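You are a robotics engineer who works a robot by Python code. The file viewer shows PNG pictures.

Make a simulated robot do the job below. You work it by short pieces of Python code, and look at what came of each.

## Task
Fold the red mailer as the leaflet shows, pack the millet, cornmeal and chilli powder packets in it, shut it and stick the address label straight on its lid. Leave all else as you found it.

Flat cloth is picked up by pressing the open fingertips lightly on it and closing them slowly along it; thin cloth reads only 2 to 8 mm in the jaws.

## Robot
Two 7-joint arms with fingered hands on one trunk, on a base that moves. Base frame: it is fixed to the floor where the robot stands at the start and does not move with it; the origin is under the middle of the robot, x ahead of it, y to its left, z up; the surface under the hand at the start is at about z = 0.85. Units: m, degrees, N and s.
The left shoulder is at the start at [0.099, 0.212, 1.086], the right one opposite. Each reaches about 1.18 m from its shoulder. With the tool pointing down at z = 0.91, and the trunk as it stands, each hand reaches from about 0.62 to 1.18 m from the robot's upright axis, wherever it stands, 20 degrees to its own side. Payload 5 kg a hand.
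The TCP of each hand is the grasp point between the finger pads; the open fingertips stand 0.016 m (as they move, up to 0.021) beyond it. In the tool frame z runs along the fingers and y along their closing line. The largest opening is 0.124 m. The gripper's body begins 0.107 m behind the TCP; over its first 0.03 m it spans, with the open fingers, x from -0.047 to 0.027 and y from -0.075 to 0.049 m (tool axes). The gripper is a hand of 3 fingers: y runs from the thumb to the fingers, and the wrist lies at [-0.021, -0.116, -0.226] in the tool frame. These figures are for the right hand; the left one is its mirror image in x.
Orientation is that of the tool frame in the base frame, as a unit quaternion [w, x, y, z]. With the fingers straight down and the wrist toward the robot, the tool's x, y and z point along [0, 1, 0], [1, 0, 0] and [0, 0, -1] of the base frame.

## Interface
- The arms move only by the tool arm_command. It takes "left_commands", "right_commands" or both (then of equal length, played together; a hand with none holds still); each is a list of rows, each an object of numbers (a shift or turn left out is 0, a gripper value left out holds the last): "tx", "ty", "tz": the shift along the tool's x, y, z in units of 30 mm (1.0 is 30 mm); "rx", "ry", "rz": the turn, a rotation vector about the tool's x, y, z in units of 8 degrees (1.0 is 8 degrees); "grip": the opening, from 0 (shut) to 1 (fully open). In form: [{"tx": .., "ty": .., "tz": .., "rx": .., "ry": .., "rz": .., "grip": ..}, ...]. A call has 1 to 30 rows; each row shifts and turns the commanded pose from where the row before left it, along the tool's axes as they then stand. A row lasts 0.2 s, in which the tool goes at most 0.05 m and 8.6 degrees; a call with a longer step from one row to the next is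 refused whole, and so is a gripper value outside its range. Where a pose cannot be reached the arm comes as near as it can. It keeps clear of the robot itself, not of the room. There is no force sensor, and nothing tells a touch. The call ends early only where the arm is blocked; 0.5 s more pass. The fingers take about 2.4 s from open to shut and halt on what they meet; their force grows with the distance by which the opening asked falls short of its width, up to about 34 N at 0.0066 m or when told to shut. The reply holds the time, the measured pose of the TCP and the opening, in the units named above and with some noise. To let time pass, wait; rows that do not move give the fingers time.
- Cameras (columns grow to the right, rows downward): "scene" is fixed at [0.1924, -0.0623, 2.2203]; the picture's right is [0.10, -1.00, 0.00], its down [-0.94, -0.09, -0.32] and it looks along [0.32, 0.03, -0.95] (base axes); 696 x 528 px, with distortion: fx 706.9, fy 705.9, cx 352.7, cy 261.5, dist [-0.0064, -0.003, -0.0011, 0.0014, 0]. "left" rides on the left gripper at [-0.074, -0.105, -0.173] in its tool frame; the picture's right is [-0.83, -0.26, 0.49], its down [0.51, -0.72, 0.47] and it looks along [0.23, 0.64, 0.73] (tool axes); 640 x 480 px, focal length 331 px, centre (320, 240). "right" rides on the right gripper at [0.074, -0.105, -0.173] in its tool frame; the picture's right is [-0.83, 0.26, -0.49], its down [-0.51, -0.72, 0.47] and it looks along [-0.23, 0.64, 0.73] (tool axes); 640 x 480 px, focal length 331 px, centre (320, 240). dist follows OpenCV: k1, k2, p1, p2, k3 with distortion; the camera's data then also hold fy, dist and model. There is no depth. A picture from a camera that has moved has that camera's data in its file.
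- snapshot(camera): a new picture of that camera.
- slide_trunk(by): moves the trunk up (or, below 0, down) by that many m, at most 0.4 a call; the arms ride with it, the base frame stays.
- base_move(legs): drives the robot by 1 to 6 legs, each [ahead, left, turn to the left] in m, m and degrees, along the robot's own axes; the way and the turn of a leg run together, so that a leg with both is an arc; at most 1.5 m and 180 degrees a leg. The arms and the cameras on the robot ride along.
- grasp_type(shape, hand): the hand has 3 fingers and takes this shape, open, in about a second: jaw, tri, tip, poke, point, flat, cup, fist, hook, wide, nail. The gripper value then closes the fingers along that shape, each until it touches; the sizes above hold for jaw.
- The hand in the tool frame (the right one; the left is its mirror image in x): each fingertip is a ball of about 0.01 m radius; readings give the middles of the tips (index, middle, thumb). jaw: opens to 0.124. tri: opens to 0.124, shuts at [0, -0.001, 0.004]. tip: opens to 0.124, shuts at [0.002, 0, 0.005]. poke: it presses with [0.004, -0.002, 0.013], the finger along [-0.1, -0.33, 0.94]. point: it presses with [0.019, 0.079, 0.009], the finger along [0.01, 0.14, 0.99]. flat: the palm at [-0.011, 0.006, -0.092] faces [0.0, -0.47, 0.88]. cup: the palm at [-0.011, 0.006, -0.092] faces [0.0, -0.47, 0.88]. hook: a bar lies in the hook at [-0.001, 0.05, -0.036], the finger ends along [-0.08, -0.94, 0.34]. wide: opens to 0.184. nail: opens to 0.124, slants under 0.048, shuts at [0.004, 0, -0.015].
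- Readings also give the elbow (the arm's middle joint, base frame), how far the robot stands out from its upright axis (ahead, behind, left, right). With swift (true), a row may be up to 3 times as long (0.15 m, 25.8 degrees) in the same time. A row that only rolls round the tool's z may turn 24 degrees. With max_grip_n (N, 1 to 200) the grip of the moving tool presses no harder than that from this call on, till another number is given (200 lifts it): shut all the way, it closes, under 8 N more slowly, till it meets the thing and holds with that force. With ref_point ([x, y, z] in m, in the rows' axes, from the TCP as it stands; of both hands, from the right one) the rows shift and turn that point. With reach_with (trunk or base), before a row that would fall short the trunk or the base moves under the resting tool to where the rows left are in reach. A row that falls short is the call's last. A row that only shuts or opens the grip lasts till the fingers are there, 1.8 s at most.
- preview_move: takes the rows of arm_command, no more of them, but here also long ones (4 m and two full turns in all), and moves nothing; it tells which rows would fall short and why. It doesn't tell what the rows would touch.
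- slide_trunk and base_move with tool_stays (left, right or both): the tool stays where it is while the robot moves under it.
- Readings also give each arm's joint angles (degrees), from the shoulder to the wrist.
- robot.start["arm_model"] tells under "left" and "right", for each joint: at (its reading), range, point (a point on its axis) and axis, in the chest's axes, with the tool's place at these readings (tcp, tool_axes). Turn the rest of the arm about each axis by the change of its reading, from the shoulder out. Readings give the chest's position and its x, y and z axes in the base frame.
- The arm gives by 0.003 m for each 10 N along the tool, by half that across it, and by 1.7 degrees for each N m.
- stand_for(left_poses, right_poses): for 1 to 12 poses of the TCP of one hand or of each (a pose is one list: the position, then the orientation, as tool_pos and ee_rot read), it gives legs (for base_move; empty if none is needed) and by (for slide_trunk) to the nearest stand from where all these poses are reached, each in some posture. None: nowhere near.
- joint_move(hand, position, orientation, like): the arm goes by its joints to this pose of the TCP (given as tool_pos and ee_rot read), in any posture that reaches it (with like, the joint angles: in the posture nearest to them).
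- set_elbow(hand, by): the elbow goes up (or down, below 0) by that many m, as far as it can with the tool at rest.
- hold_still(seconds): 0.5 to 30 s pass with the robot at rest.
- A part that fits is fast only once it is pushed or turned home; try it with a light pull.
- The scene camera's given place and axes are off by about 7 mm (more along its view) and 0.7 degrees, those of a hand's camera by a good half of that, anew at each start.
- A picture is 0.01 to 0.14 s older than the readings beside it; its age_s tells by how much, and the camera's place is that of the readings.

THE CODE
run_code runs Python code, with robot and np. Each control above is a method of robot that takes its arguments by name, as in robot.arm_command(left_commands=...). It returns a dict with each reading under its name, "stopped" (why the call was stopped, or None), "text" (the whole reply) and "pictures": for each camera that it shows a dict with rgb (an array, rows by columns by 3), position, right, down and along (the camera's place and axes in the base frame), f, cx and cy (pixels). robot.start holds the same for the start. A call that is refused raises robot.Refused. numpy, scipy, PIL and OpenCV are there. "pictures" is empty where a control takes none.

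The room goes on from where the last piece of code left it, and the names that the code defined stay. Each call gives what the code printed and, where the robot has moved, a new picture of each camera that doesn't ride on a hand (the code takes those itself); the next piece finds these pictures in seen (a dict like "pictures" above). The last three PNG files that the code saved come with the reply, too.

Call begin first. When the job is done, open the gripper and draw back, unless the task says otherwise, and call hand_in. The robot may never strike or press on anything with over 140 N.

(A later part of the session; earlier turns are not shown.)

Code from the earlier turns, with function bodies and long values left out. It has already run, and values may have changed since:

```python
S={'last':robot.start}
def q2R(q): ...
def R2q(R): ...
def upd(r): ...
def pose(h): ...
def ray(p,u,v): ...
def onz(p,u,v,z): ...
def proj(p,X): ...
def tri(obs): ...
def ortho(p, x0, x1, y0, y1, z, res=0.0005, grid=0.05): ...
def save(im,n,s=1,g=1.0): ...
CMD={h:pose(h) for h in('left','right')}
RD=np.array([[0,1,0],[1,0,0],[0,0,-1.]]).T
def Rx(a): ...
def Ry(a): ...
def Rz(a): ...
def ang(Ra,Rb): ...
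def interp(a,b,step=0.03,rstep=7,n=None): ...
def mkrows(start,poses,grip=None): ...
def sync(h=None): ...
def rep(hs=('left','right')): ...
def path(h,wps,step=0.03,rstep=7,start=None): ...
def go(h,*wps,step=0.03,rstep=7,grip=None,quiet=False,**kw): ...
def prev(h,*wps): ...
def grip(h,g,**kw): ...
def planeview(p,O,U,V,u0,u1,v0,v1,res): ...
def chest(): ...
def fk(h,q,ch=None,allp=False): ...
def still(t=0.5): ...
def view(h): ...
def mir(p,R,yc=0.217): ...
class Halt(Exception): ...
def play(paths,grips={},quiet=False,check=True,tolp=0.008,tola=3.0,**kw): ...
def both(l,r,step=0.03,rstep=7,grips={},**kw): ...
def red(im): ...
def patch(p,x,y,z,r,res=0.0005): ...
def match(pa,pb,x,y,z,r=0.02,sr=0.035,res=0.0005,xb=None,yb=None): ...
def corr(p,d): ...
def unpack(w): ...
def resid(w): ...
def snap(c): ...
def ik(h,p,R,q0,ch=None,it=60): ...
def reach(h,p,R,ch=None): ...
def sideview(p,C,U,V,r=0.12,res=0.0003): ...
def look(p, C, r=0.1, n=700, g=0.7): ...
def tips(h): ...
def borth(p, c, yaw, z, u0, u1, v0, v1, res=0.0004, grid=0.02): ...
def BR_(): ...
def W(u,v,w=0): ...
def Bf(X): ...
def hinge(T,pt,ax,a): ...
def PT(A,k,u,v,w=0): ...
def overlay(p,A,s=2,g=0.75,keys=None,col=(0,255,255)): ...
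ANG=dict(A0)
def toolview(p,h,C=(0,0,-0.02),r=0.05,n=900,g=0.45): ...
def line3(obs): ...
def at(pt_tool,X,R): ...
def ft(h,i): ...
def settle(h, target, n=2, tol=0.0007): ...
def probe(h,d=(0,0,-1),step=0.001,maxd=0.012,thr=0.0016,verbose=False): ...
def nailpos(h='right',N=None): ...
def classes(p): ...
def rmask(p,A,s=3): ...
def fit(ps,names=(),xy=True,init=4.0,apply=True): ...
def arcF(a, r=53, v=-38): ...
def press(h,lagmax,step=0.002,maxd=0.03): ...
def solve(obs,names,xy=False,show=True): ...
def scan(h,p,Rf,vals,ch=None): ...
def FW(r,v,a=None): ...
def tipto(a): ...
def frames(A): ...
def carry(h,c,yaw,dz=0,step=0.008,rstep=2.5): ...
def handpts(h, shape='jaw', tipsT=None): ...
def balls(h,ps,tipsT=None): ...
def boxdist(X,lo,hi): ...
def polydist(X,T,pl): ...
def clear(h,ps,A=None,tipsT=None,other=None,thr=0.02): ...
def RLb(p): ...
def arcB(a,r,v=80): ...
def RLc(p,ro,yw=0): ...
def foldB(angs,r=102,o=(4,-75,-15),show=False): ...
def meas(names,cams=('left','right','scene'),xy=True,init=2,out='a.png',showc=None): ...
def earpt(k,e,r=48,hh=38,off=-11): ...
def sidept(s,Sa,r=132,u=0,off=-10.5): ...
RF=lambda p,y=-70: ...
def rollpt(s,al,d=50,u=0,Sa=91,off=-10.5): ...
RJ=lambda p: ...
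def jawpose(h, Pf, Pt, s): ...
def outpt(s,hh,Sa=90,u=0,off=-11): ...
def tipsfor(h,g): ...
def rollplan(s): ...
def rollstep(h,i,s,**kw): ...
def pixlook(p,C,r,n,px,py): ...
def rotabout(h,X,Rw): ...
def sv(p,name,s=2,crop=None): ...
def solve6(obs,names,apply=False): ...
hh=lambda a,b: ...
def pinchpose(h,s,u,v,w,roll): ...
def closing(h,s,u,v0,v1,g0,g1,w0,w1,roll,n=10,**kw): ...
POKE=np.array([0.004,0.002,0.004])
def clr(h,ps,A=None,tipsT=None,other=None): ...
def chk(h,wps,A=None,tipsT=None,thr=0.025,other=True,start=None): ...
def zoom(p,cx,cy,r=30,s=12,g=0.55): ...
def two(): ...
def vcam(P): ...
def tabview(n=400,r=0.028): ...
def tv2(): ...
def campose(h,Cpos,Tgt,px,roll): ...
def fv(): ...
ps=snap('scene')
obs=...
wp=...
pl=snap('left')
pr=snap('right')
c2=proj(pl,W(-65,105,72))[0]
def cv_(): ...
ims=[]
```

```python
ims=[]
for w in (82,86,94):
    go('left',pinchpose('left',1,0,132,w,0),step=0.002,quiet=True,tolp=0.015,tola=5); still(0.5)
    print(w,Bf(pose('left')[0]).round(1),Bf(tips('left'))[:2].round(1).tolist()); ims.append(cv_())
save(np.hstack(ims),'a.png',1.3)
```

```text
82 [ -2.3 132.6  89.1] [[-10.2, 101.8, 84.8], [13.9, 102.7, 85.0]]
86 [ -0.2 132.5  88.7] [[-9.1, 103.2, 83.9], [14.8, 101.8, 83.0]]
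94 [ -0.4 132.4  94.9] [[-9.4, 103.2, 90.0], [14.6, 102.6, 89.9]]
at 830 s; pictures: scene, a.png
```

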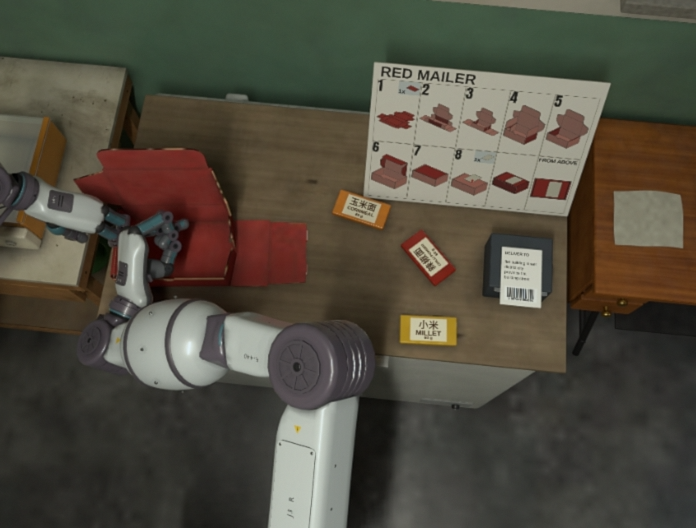

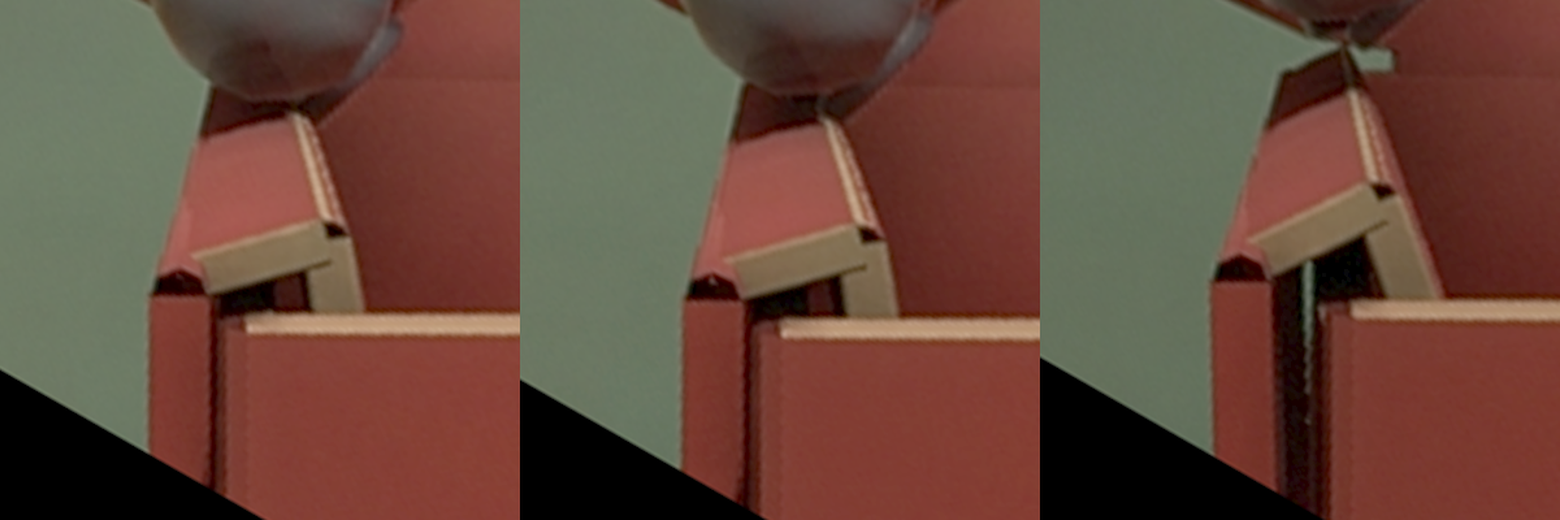

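```python
ANG.update(Ml=64,Il=95,Sl=90,B=85.5,F=86.5,Dr=60)
PLp=pinchpose('left',1,5,132,86,0)
for yaw in (75,90,105):
  for pit in (25,35,45):
    for rl in (0,10):
        R=BR_()@Ry(-rl)@Rz(yaw)@Ry(-pit)@RD
        P=at(POKE,W(-12,90,15),R); q=vcam(P); c=Bf(q['position']); t=np.array([-36,101,1.])
        wl=t[2]+(c[2]-t[2])*(-73-t[0])/(c[0]-t[0]) if c[0]<-73 else 999
        d=clr('right',P,{'Ml':75,'Il':104},None,(PLp,)); 
        print(yaw,pit,rl,c.round(0),'los %.0f'%wl,proj(q,W(*t))[0].round(0),' '.join('%s:%d(%s)'%(k,v[0]*1000,v[1]) for k,v in sorted(d.items(),key=lambda kv:kv[1][0]) if v[0]<0.025 and v[1]!='index2'),'%.3f %.0f'%reach('right',*P)[1:])
```

```text
75 25 0 [-127.  -66.  134.] los 55 [274. 288.] hand:-17(palm/index1) Il:-9(middle1) Ml:-6(middle1) Sl:-3(middle1) BEl:1(middle1) F:14(thumb1) Dr:22(wrist) 0.000 20
75 25 10 [-146.  -66.  112.] los 39 [274. 283.] hand:-14(palm/index1) Il:-9(middle1) Ml:-7(middle1) Sl:-3(middle1) F:6(thumb1) FEl:6(middle1) BEl:7(middle1) 0.000 26
75 35 0 [-131.  -84.  101.] los 40 [273. 291.] hand:-3(palm/middle1) Il:0(middle1) Ml:0(middle1) Sl:5(middle1) BEl:10(middle1) F:11(thumb1) FEr:12(wrist) 0.000 36
75 35 10 [-144.  -84.   79.] los 28 [274. 285.] hand:-5(middle1/index2) Il:0(middle1) Ml:0(middle1) F:0(wrist) FEr:3(wrist) Sl:5(middle1) BEl:15(middle1) 0.000 42
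75 45 0 [-134.  -95.   65.] los 25 [272. 293.] FEr:-23(wrist) F:-19(wrist) base:-2(thumb1) board:-2(thumb1) hand:4(middle1/index2) Ml:9(middle1) 0.000 52
75 45 10 [-141.  -95.   43.] los 16 [273. 287.] F:-33(wrist) FEr:-32(wrist) base:-8(thumb1) board:-7(thumb1) hand:2(middle1/index2) Ml:8(middle1) 0.000 52
90 25 0 [-82. -91. 134.] los 107 [278. 284.] Dr:-27(wrist) hand:-16(palm/index1) Ml:-10(middle1) Il:-10(middle1) Sl:-7(middle1) BEl:0(middle1) FEl:6(middle1) L:24(wrist) 0.000 33
90 25 10 [-102.  -91.  120.] los 68 [278. 279.] hand:-19(palm/index1) Ml:-8(middle1) Il:-8(middle1) Sl:-7(middle1) Dr:-2(wrist) FEl:2(middle1) BEl:7(middle1) 0.000 30
90 35 0 [ -82. -109.  101.] los 81 [276. 288.] Dr:-32(wrist) hand:-11(palm/middle1) Il:-5(middle1) Ml:-3(middle1) Sl:1(middle1) F:5(cam) BEl:7(middle1) FEr:7(cam) BEr:21(wrist) 0.000 38
90 35 10 [ -96. -109.   87.] los 54 [277. 282.] Dr:-12(wrist) hand:-8(middle1/index2) Il:-5(middle1) Ml:-4(middle1) Sl:1(middle1) F:1(cam) FEr:2(cam) FEl:8(middle1) BEl:12(middle1) 0.000 42
90 45 0 [ -82. -120.   65.] los 52 [275. 292.] FEr:-14(cam) F:-14(cam) BEr:-10(wrist) Dr:-9(wrist) base:-2(thumb1) board:-2(thumb1) hand:1(middle1/index2) Ml:5(middle1) BEl:14(middle1) 0.000 47
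90 45 10 [ -90. -120.   52.] los 36 [275. 285.] FEr:-19(wrist) F:-7(cam) BEr:-4(wrist) base:-3(thumb1) board:-2(thumb1) hand:-1(middle1/index2) Dr:1(wrist) Ml:4(middle1) 0.000 48
105 25 0 [ -33. -103.  134.] los 999 [283. 282.] Dr:-43(wrist) L:-28(wrist) hand:-19(palm/middle1) T:-10(wrist) Sl:-10(middle1) Il:-9(middle2) Ml:-9(middle1) BEl:1(middle1) FEl:2(middle1) 0.000 36
105 25 10 [ -54. -103.  128.] los 999 [284. 276.] Dr:-28(wrist) hand:-21(palm/index1) Sl:-10(middle1) Il:-9(middle2) Ml:-8(middle1) FEl:0(middle1) L:0(wrist) T:5(wrist) BEl:9(middle1) 0.000 37
105 35 0 [ -29. -120.  101.] los 999 [281. 287.] Dr:-47(wrist) L:-23(wrist) hand:-18(palm/middle2) Il:-9(middle1) Ml:-6(middle1) Sl:-2(middle1) BEl:4(middle1) FEr:5(cam) FEl:8(middle1) BEr:13(wrist) B:14(wrist) 0.000 38
105 35 10 [ -43. -120.   97.] los 999 [282. 280.] Dr:-45(wrist) hand:-12(palm/index1) Il:-9(middle1) Ml:-7(middle1) L:-4(wrist) Sl:-2(middle1) FEr:1(cam) FEl:5(middle1) BEl:11(middle1) F:13(cam) BEr:22(wrist) 0.000 40
105 45 0 [ -25. -131.   65.] los 999 [279. 291.] Dr:-45(wrist) BEr:-23(wrist) L:-19(wrist) B:-16(wrist) FEr:-10(cam) hand:-5(palm/middle1) base:-2(thumb1) board:-2(thumb1) Il:0(middle1) Ml:0(middle1) Sl:6(middle1) BEl:10(middle1) F:24(cam) 0.000 39
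105 45 10 [ -34. -131.   62.] los 999 [279. 285.] Dr:-44(wrist) BEr:-14(wrist) FEr:-10(cam) L:-7(wrist) hand:-5(middle1/index2) Il:0(middle1) B:0(wrist) Ml:0(middle1) base:1(thumb1) board:2(thumb1) Sl:6(middle1) BEl:15(middle1) F:16(cam) 0.000 41
at 830 s; pictures: none, as the robot has not moved
```

```python
P=CMD['right']
wp=[(W(-90,-45,170),P[1])]
if chk('right',wp,thr=0.04)>0.01: go('right',*wp,step=0.02)
PP={c:snap(c) for c in('scene','left')}; fit(list(PP.values()),[],xy=True,init=2)
wp=[pinchpose('left',1,5,132,100,0),pinchpose('left',1,8,100,100,0),pinchpose('left',1,10,96,60,4),pinchpose('left',1,10,96,31,12)]
chk('left',wp)
go('left',*wp,step=0.01,rstep=3)
closing('left',1,10,96,104.5,0.32,0.0,31,30,12,n=12,max_grip_n=8); still(0.5)
print(Bf(tips('left')).round(1))
ANG.update(Ml=69,Il=111)
Rp=BR_()@Ry(-15)@Rz(100)@Ry(-15)@RD
wp=[(W(-100,20,160),Rp),at(POKE,W(-65,85,105),Rp),at(POKE,W(-48,103,97),Rp)]
if chk('right',wp,thr=0.03)>0.008: go('right',*wp,step=0.02,rstep=7)
still(0.5); pl=snap('left'); pr=snap('right')
c=proj(pr,W(-65,103,72))[0]; c2=proj(pl,W(-65,103,72))[0]
save(np.hstack([zoom(pl,int(c2[0]),int(c2[1]),25,10),zoom(pr,int(c[0]),int(c[1]),25,10),tabview(500,0.03)]),'a.png')
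```

```text
right path n=9: hand:32(palm/palm@0) F:34(thumb1@0)
right pos [0.5351 0.266  1.031 ] err [-1.5  1.8 -3. ] ang 0.4 open 0.0 t 831.0
box [0.6245 0.3108] yaw 5.18 {}
left path n=11: Il:2(index2@10) BEl:7(thumb2@7) Sl:8(thumb2@10) Ml:10(thumb2@6) base:10(middle2@10) board:11(middle2@10) FEl:13(thumb2@10) hand:94(cam/palm@10)
left pos [0.6252 0.4058 0.8927] err [-0.6 -1.5 -2.3] ang 0.1 open 0.0389 t 834.2
left pos [0.6232 0.4155 0.8949] err [-1.8 -0.3  0.9] ang 0.2 open 0.0194 t 838.5
[[ -1.   90.8  23.7]
 [ 24.   88.1  24.6]
 [  8.7 116.5  31.7]]
right path n=34: Il:12(index2@33) Ml:12(index2@33) Sl:15(index2@33) hand:15(palm/cam@33) FEl:18(index2@33) F:24(index2@31)
right pos [0.5724 0.4089 0.962 ] err [ 1.4  1.8 -3.4] ang 0.5 open 0.0 t 845.1
at 846 s; pictures: scene, a.png
```

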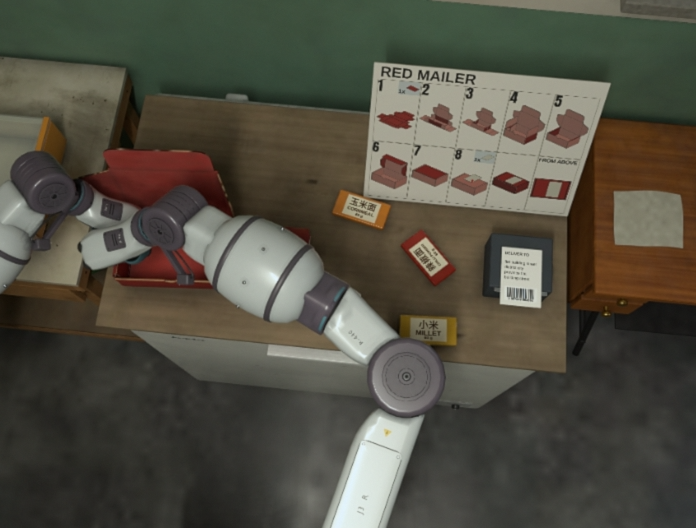

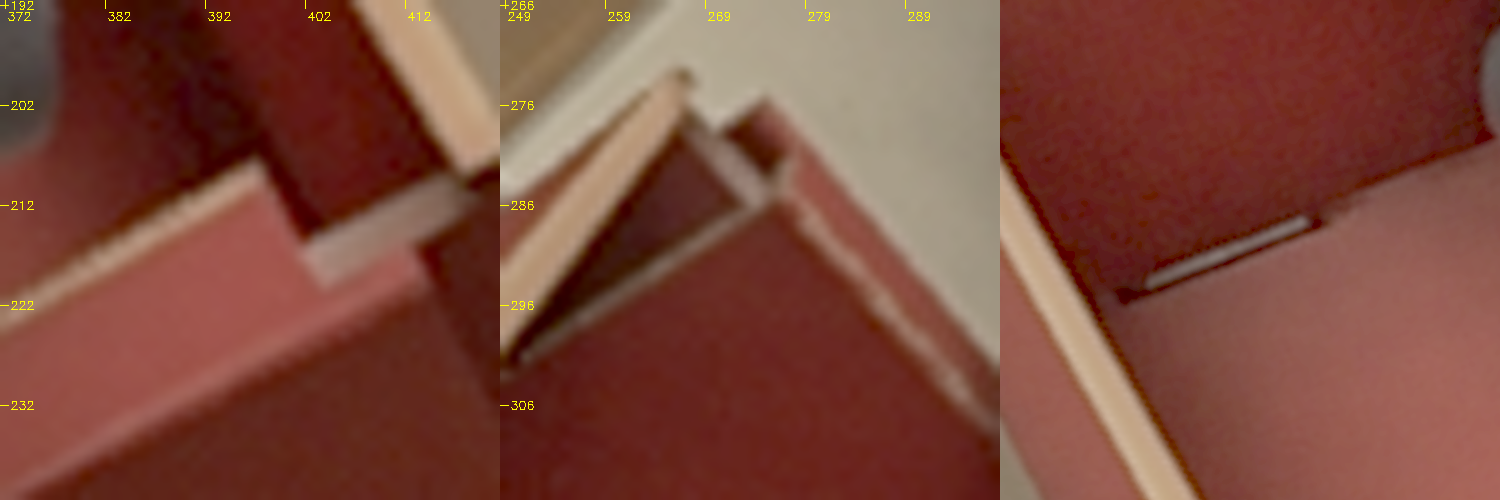

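```python
X,res=tri([(pl,397.3,208.5),(pr,277,283.5)]); q=Bf(X); print(q.round(1),res)
uu,vv=q[0]+20,q[1]-0.5
grip('left',0.0,max_grip_n=3)
settle('right',at(POKE,W(uu,vv,90),Rp))
def tv2():
    a=tabview(320,0.02); pr=snap('right'); pl=snap('left'); return np.vstack([a,zoom(pl,402,214,16,10),look(pr,X,0.01,320,0.55)])
ims=[tv2()]
for w in (78,73,69,65):
    go('right',at(POKE,W(uu,vv,w),Rp),step=0.002,quiet=True,tolp=0.025,tola=7); still(0.5)
    print(w,Bf(tips('right')[0]).round(1),S['last']['right_fingertips'][0],'ang %.1f'%ang(pose('right')[1],CMD['right'][1]),S['last']['left_opening']); ims.append(tv2())
save(np.hstack(ims),'a.png')
```

```text
[-68.1 102.4  78.9] [[2.4, -0.8], [1.0, 1.3]]
left opening 0.014 [[-0.0075, 0.0147, 0.0039], [0.0169, 0.0195, 0.0039], [0.0001, -0.0135, 0.0023]]
78 [-49.8 103.2  84.8] [0.0036, 0.0033, 0.0038] ang 0.5 0.0116
73 [-51.2 102.7  80.7] [0.0049, 0.002, 0.0037] ang 0.7 0.0112
69 [-51.3 101.7  78.7] [0.0053, 0.001, 0.0044] ang 0.6 0.0111
65 [-50.9 103.9  80.8] [0.0038, 0.0028, 0.0038] ang 0.9 0.0103
at 856 s; pictures: scene, a.png
```

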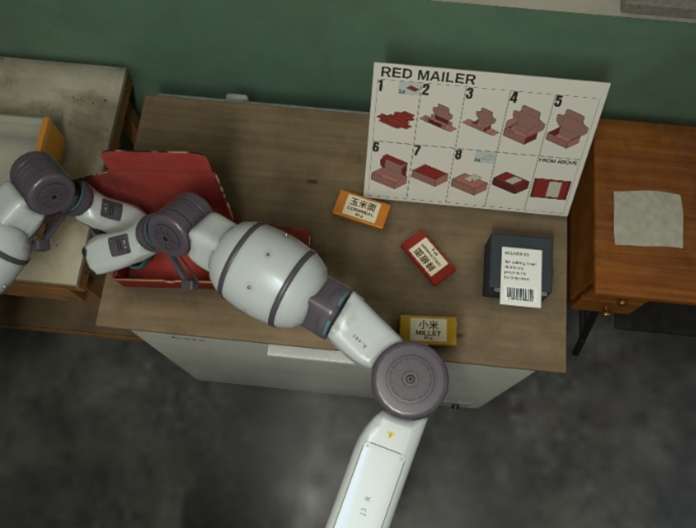

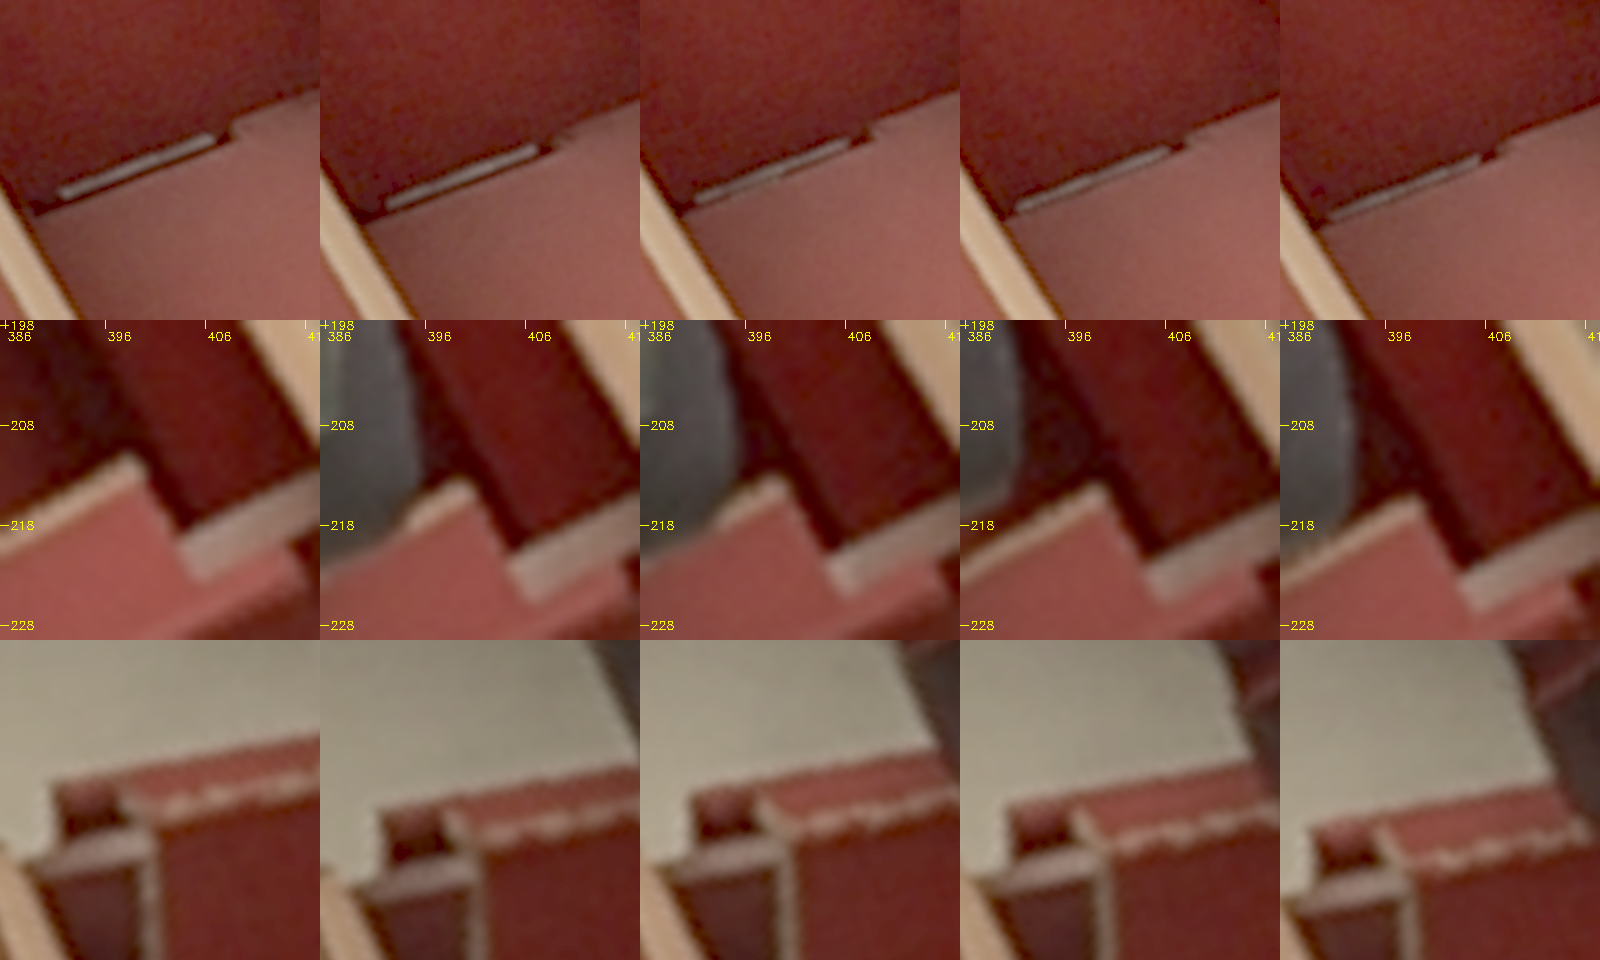

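```python
ims=[ims[0],ims[-1]]
for w in (62,59):
    go('right',at(POKE,W(uu,vv,w),Rp),step=0.0015,quiet=True,tolp=0.03,tola=7); still(0.5)
    print(w,Bf(tips('right')[0]).round(1),S['last']['right_fingertips'][0],'ang %.1f'%ang(pose('right')[1],CMD['right'][1]),S['last']['left_opening']); ims.append(tv2())
grip('left',0.22); still(0.5); ims.append(tv2())
save(np.hstack(ims),'a.png')
```

```text
62 [-50.7 102.   80.2] [0.0039, 0.0011, 0.0041] ang 1.0 0.0103
59 [-50.1 103.6  79.8] [0.0039, 0.0011, 0.0041] ang 1.2 0.0103
left opening 0.0271 [[-0.0084, 0.0228, 0.0046], [0.0147, 0.0231, 0.0037], [0.0009, -0.0233, 0.003]]
at 862 s; pictures: scene, a.png
```

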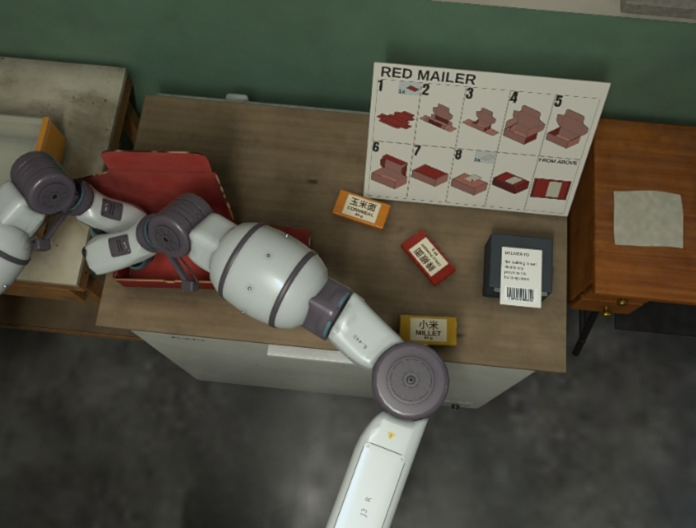

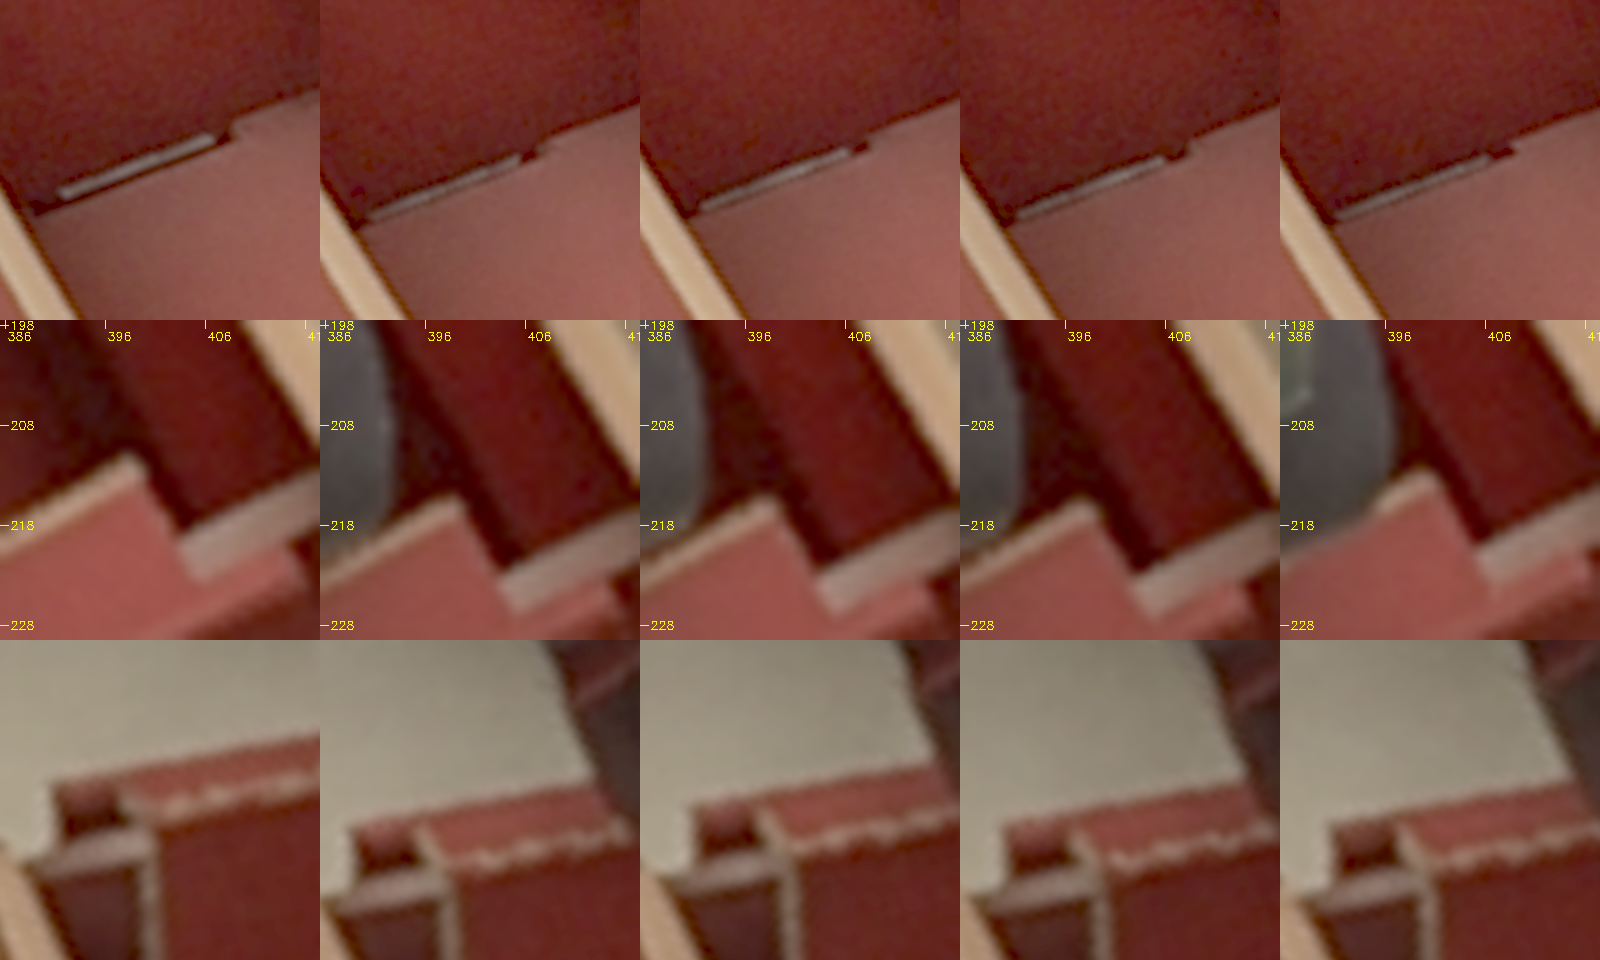

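```python
ims=[ims[-1]]
for w in (72,80,85,92):
    go('right',at(POKE,W(uu,vv,w),Rp),step=0.0015,quiet=True,tolp=0.03,tola=7); still(0.5)
    print(w,Bf(tips('right')[0]).round(1)); ims.append(tv2())
save(np.hstack(ims),'a.png')
```

```text
72 [-49.9 102.4  79.9]
80 [-51.  100.8  80.3]
85 [-49.2 102.4  86.8]
92 [-49.4 102.2  92.1]
at 870 s; pictures: scene, a.png
```

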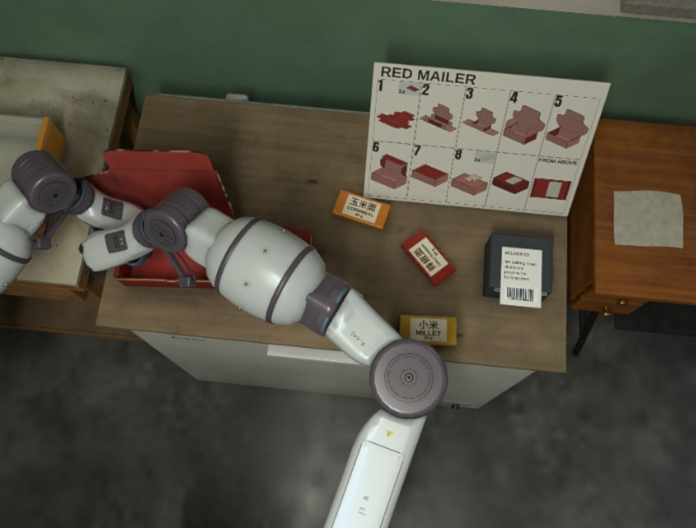

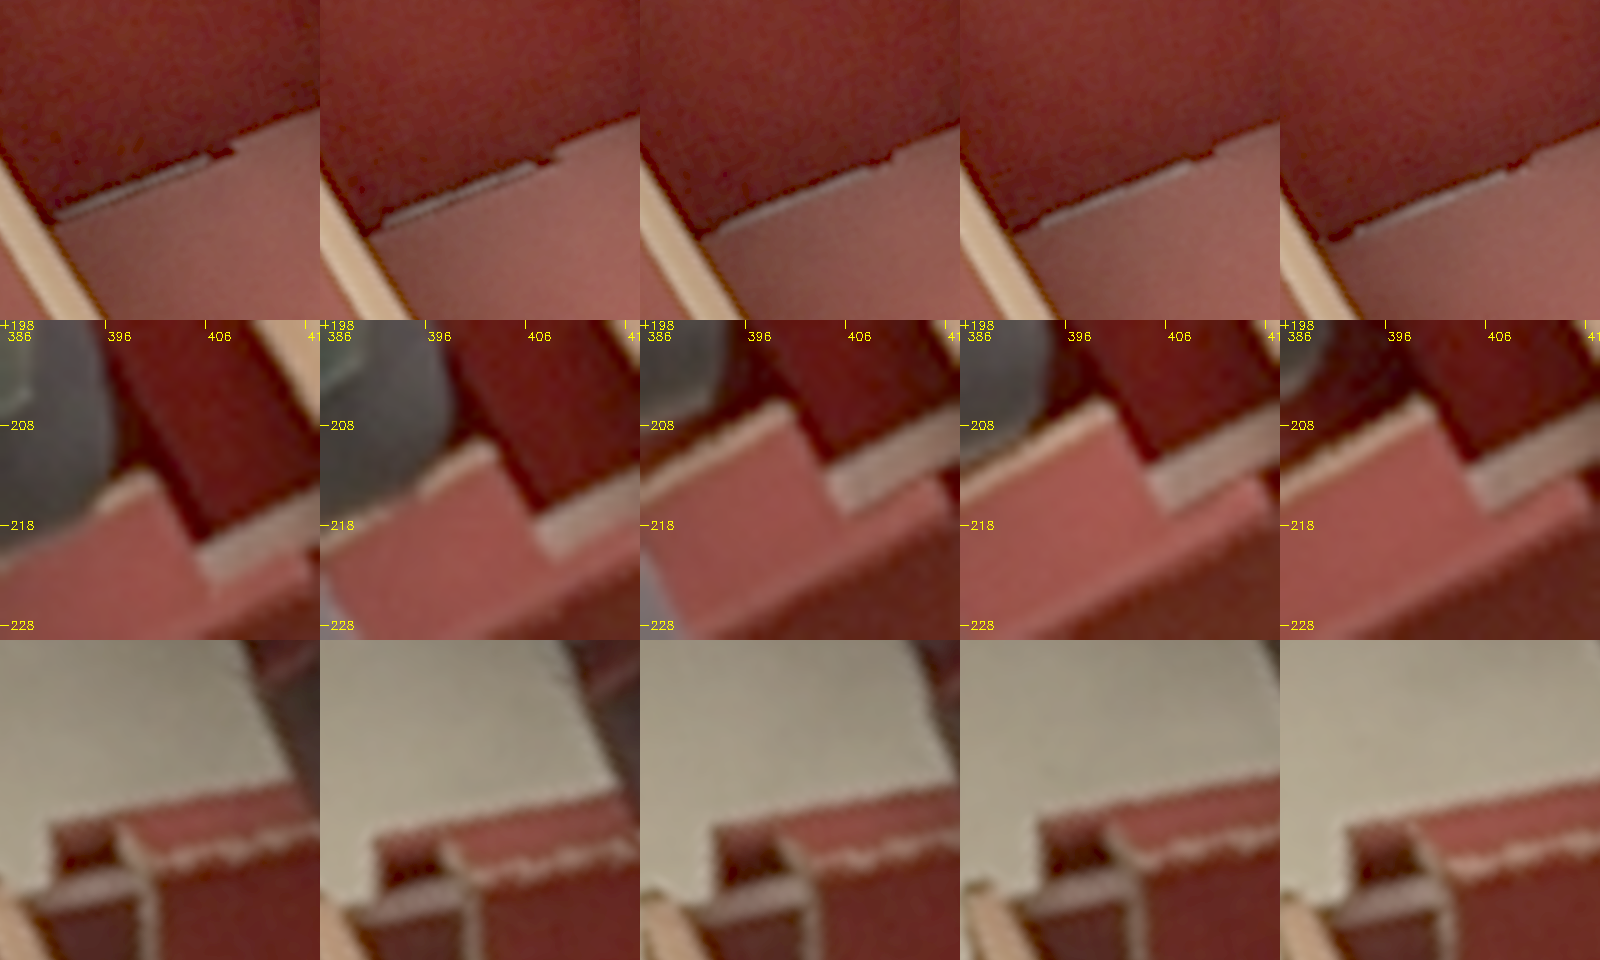

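```python
grip('left',0.34); still(0.5); a=tabview(500,0.03)
ANG.update(Ml=85,Il=94)
P=campose('right',W(-152,104,86),W(-65,104,73),(70,100),97)
wp=[at(POKE,W(-65,85,110),Rp),(W(-100,20,160),CMD['right'][1]),(W(-90,-45,170),P[1]),P]
if chk('right',wp,thr=0.04)>0.008: go('right',*wp,step=0.025,rstep=7)
still(0.5)
save(np.hstack([a,look(snap('right'),W(-65,104,71),0.014,500,0.6)]),'a.png',1.4)
```

```text
left opening 0.0409 [[-0.0081, 0.0296, 0.0052], [0.0162, 0.0312, 0.0049], [0.0001, -0.0323, 0.0025]]
right path n=43: Il:16(index2@0) Ml:16(index2@0) Sl:19(index2@0) hand:21(palm/cam@0) FEl:22(index2@0) F:25(index2@0)
right pos [0.638  0.2711 1.0072] err [-0.8  0.2  3.4] ang 0.2 open 0.0 t 879.0
at 880 s; pictures: scene, a.png
```

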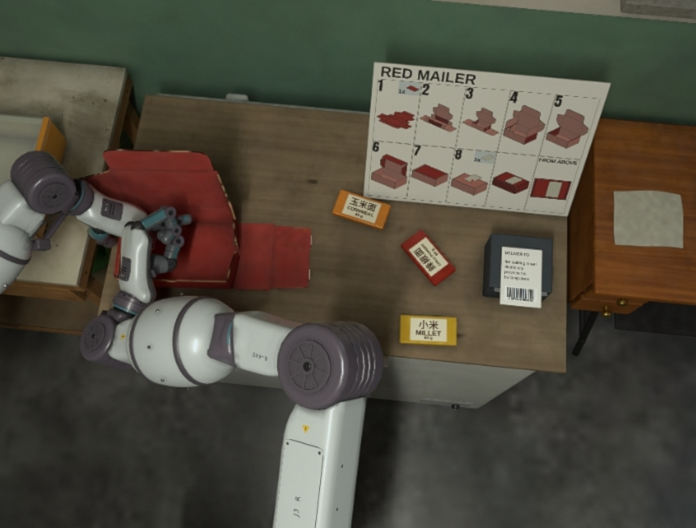

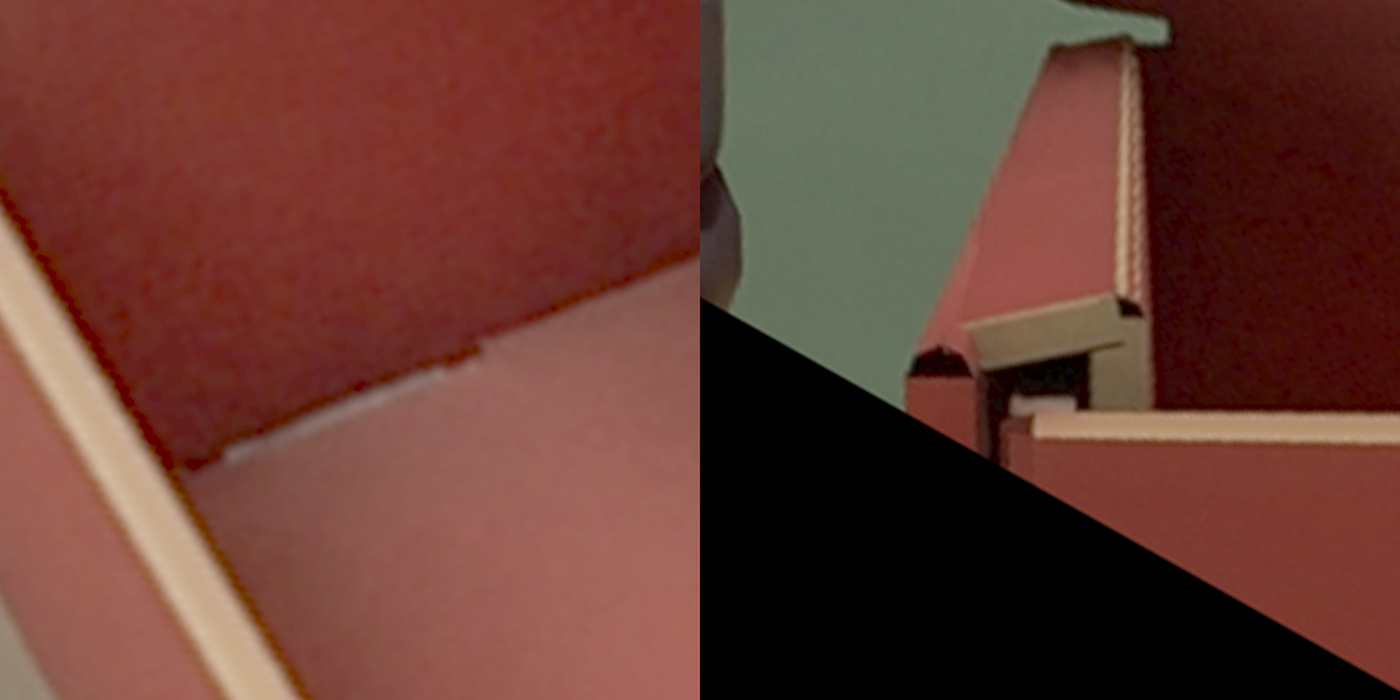

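```python
P=CMD['right']
Rv=BR_()@Rz(75)@Ry(-10)@RD
wp=[(W(-90,-60,175),P[1]),(W(-60,-200,170),Rv),(W(10,-215,110),Rv)]
if chk('right',wp,thr=0.04)>0.015: go('right',*wp,step=0.025,rstep=7)
still(0.5)
ps=snap('scene'); pl=snap('left'); pr=snap('right')
save(overlay(pl,ANG,2),'l.png'); save(overlay(pr,ANG,2),'r.png')
```

```text
right path n=39: F:31(thumb1@0) hand:41(thumb2/palm@0)
right pos [0.6536 0.0966 0.9759] err [-0.3 -1.   1.9] ang 0.3 open 0.0 t 884.8
at 885 s; pictures: scene, l.png, r.png
```

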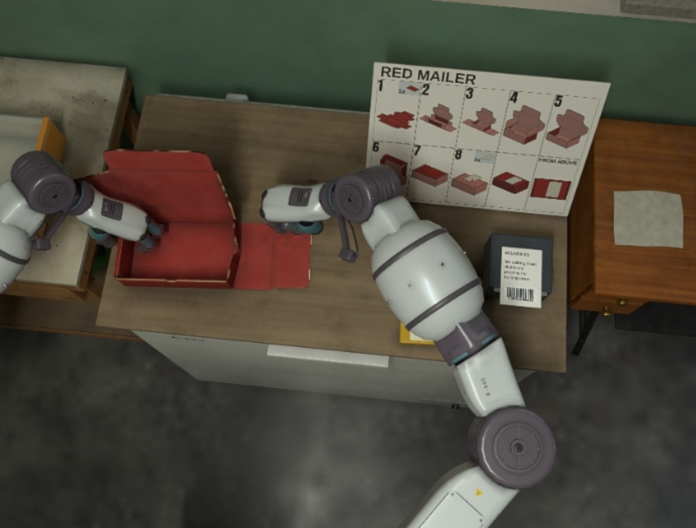

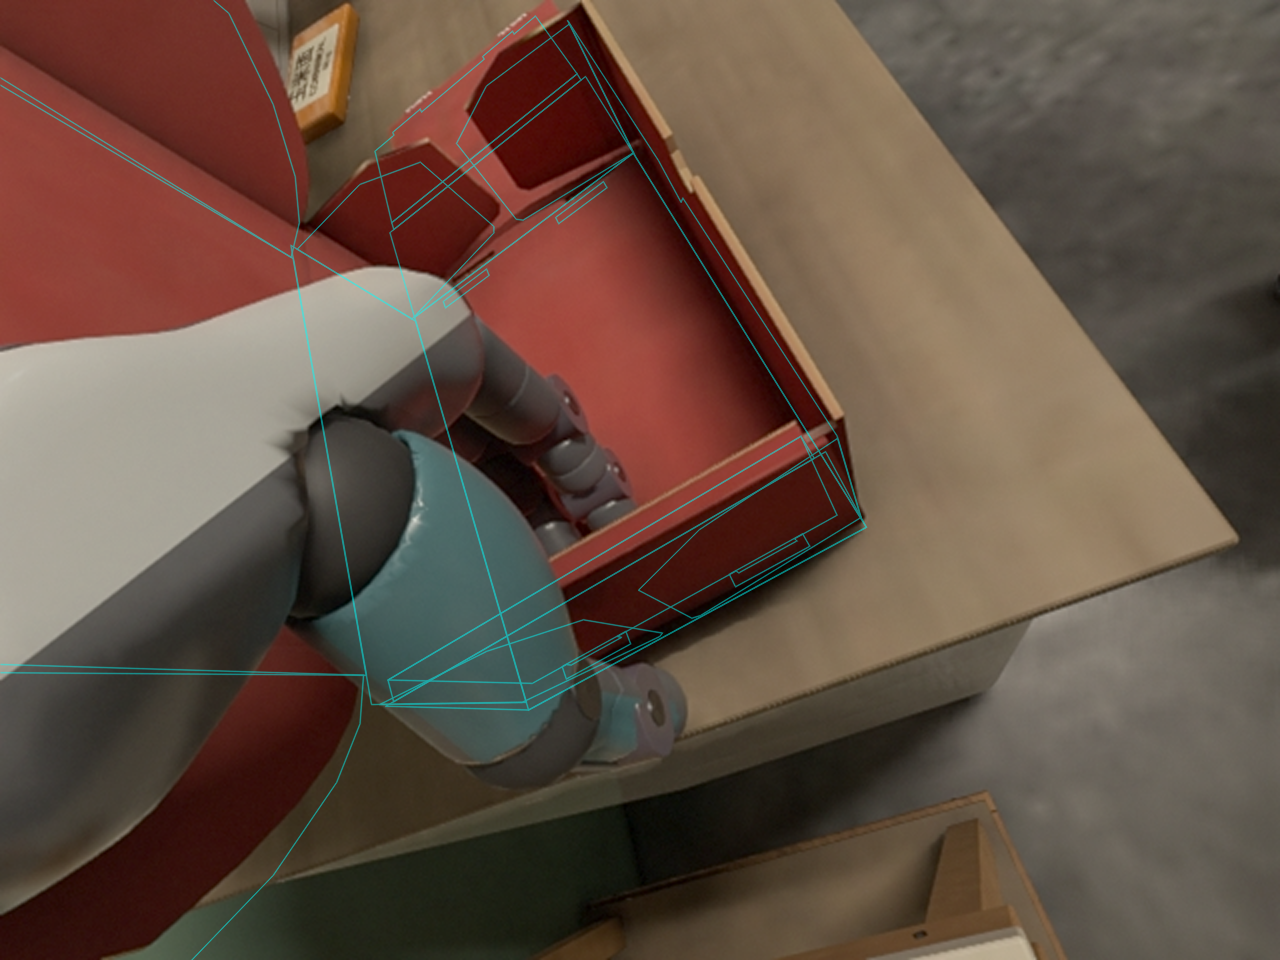

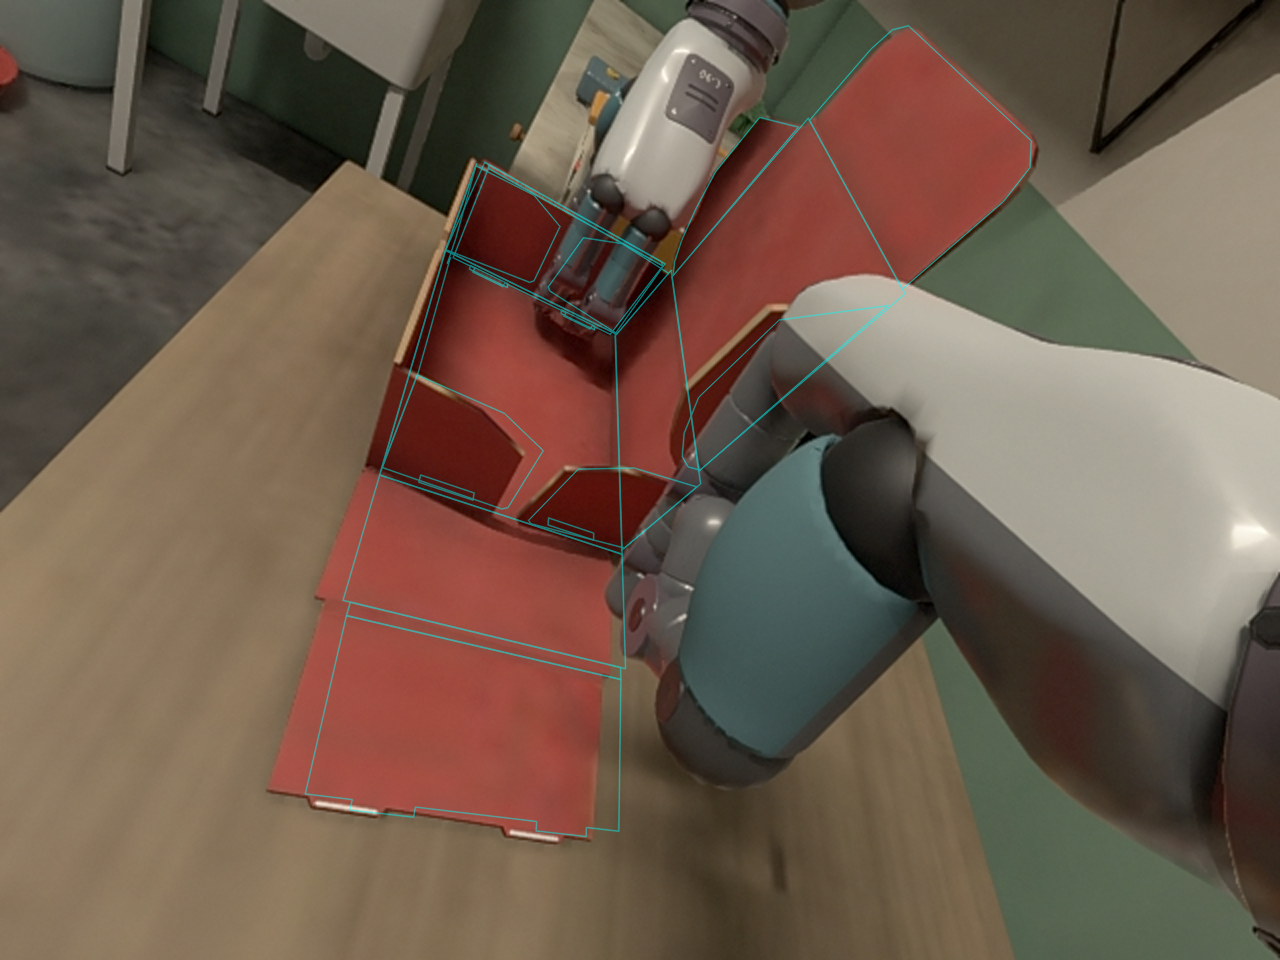

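```python
obs=[(pr,'Ir',(-64,-255.5),hh(269,790)),(pr,'Ir',(64,-255.5),hh(591,838)),(pr,'Sr',(-70,-179),hh(316,597)),(pr,'base',(-70,-107.5),hh(364,467)),(pr,'F',(-139.5,-104.5),hh(399,363)),(pr,'F',(-139.5,104.5),hh(473,160)),(pr,'L',(273.5,95.5),hh(808,121)),
(pl,'F',(-139.5,104.5),hh(840,416)),(pl,'base',(-70,107.5),hh(861,517)),(pl,'Sl',(-70,179),hh(826,436)),(pl,'B',(141,-104.5),hh(303,226))]
solve(obs,['F','B','Sl'],xy=True)
x=solve6(obs,['F','B','Sl'])
save(overlay(pr,ANG,2),'r.png')
save(np.hstack([zoom(pr,172,400,30,12,0.8),zoom(pr,235,215,45,8,0.6)]),'a.png')
```

```text
{'F': 85.7, 'B': 85.4, 'Sl': 91.1} [0.6201 0.3065] 3.6 res [-1.4  2.6  1.6  2.2  0.5  0.4 -0.8  2.5 -1.1  1.8 -0.7  1.1 -0.  -0.4  1.6  3.8  3.2  1.2 -0.6  0.3 -0.9  0.1]
c [0.6197 0.307  0.8657] roll 0.4 pitch 0.8 yaw 3.6 {'F': np.float64(85.2), 'B': np.float64(86.1), 'Sl': np.float64(89.8)} res [-1.1  1.6  0.9  1.8  0.9 -0.9 -0.4  1.  -0.1  0.4  0.3 -1.3  0.7 -1.2  0.3  0.9  3.5 -0.  -1.5  0.9 -0.7  0.1]
at 885 s; pictures: r.png, a.png
```

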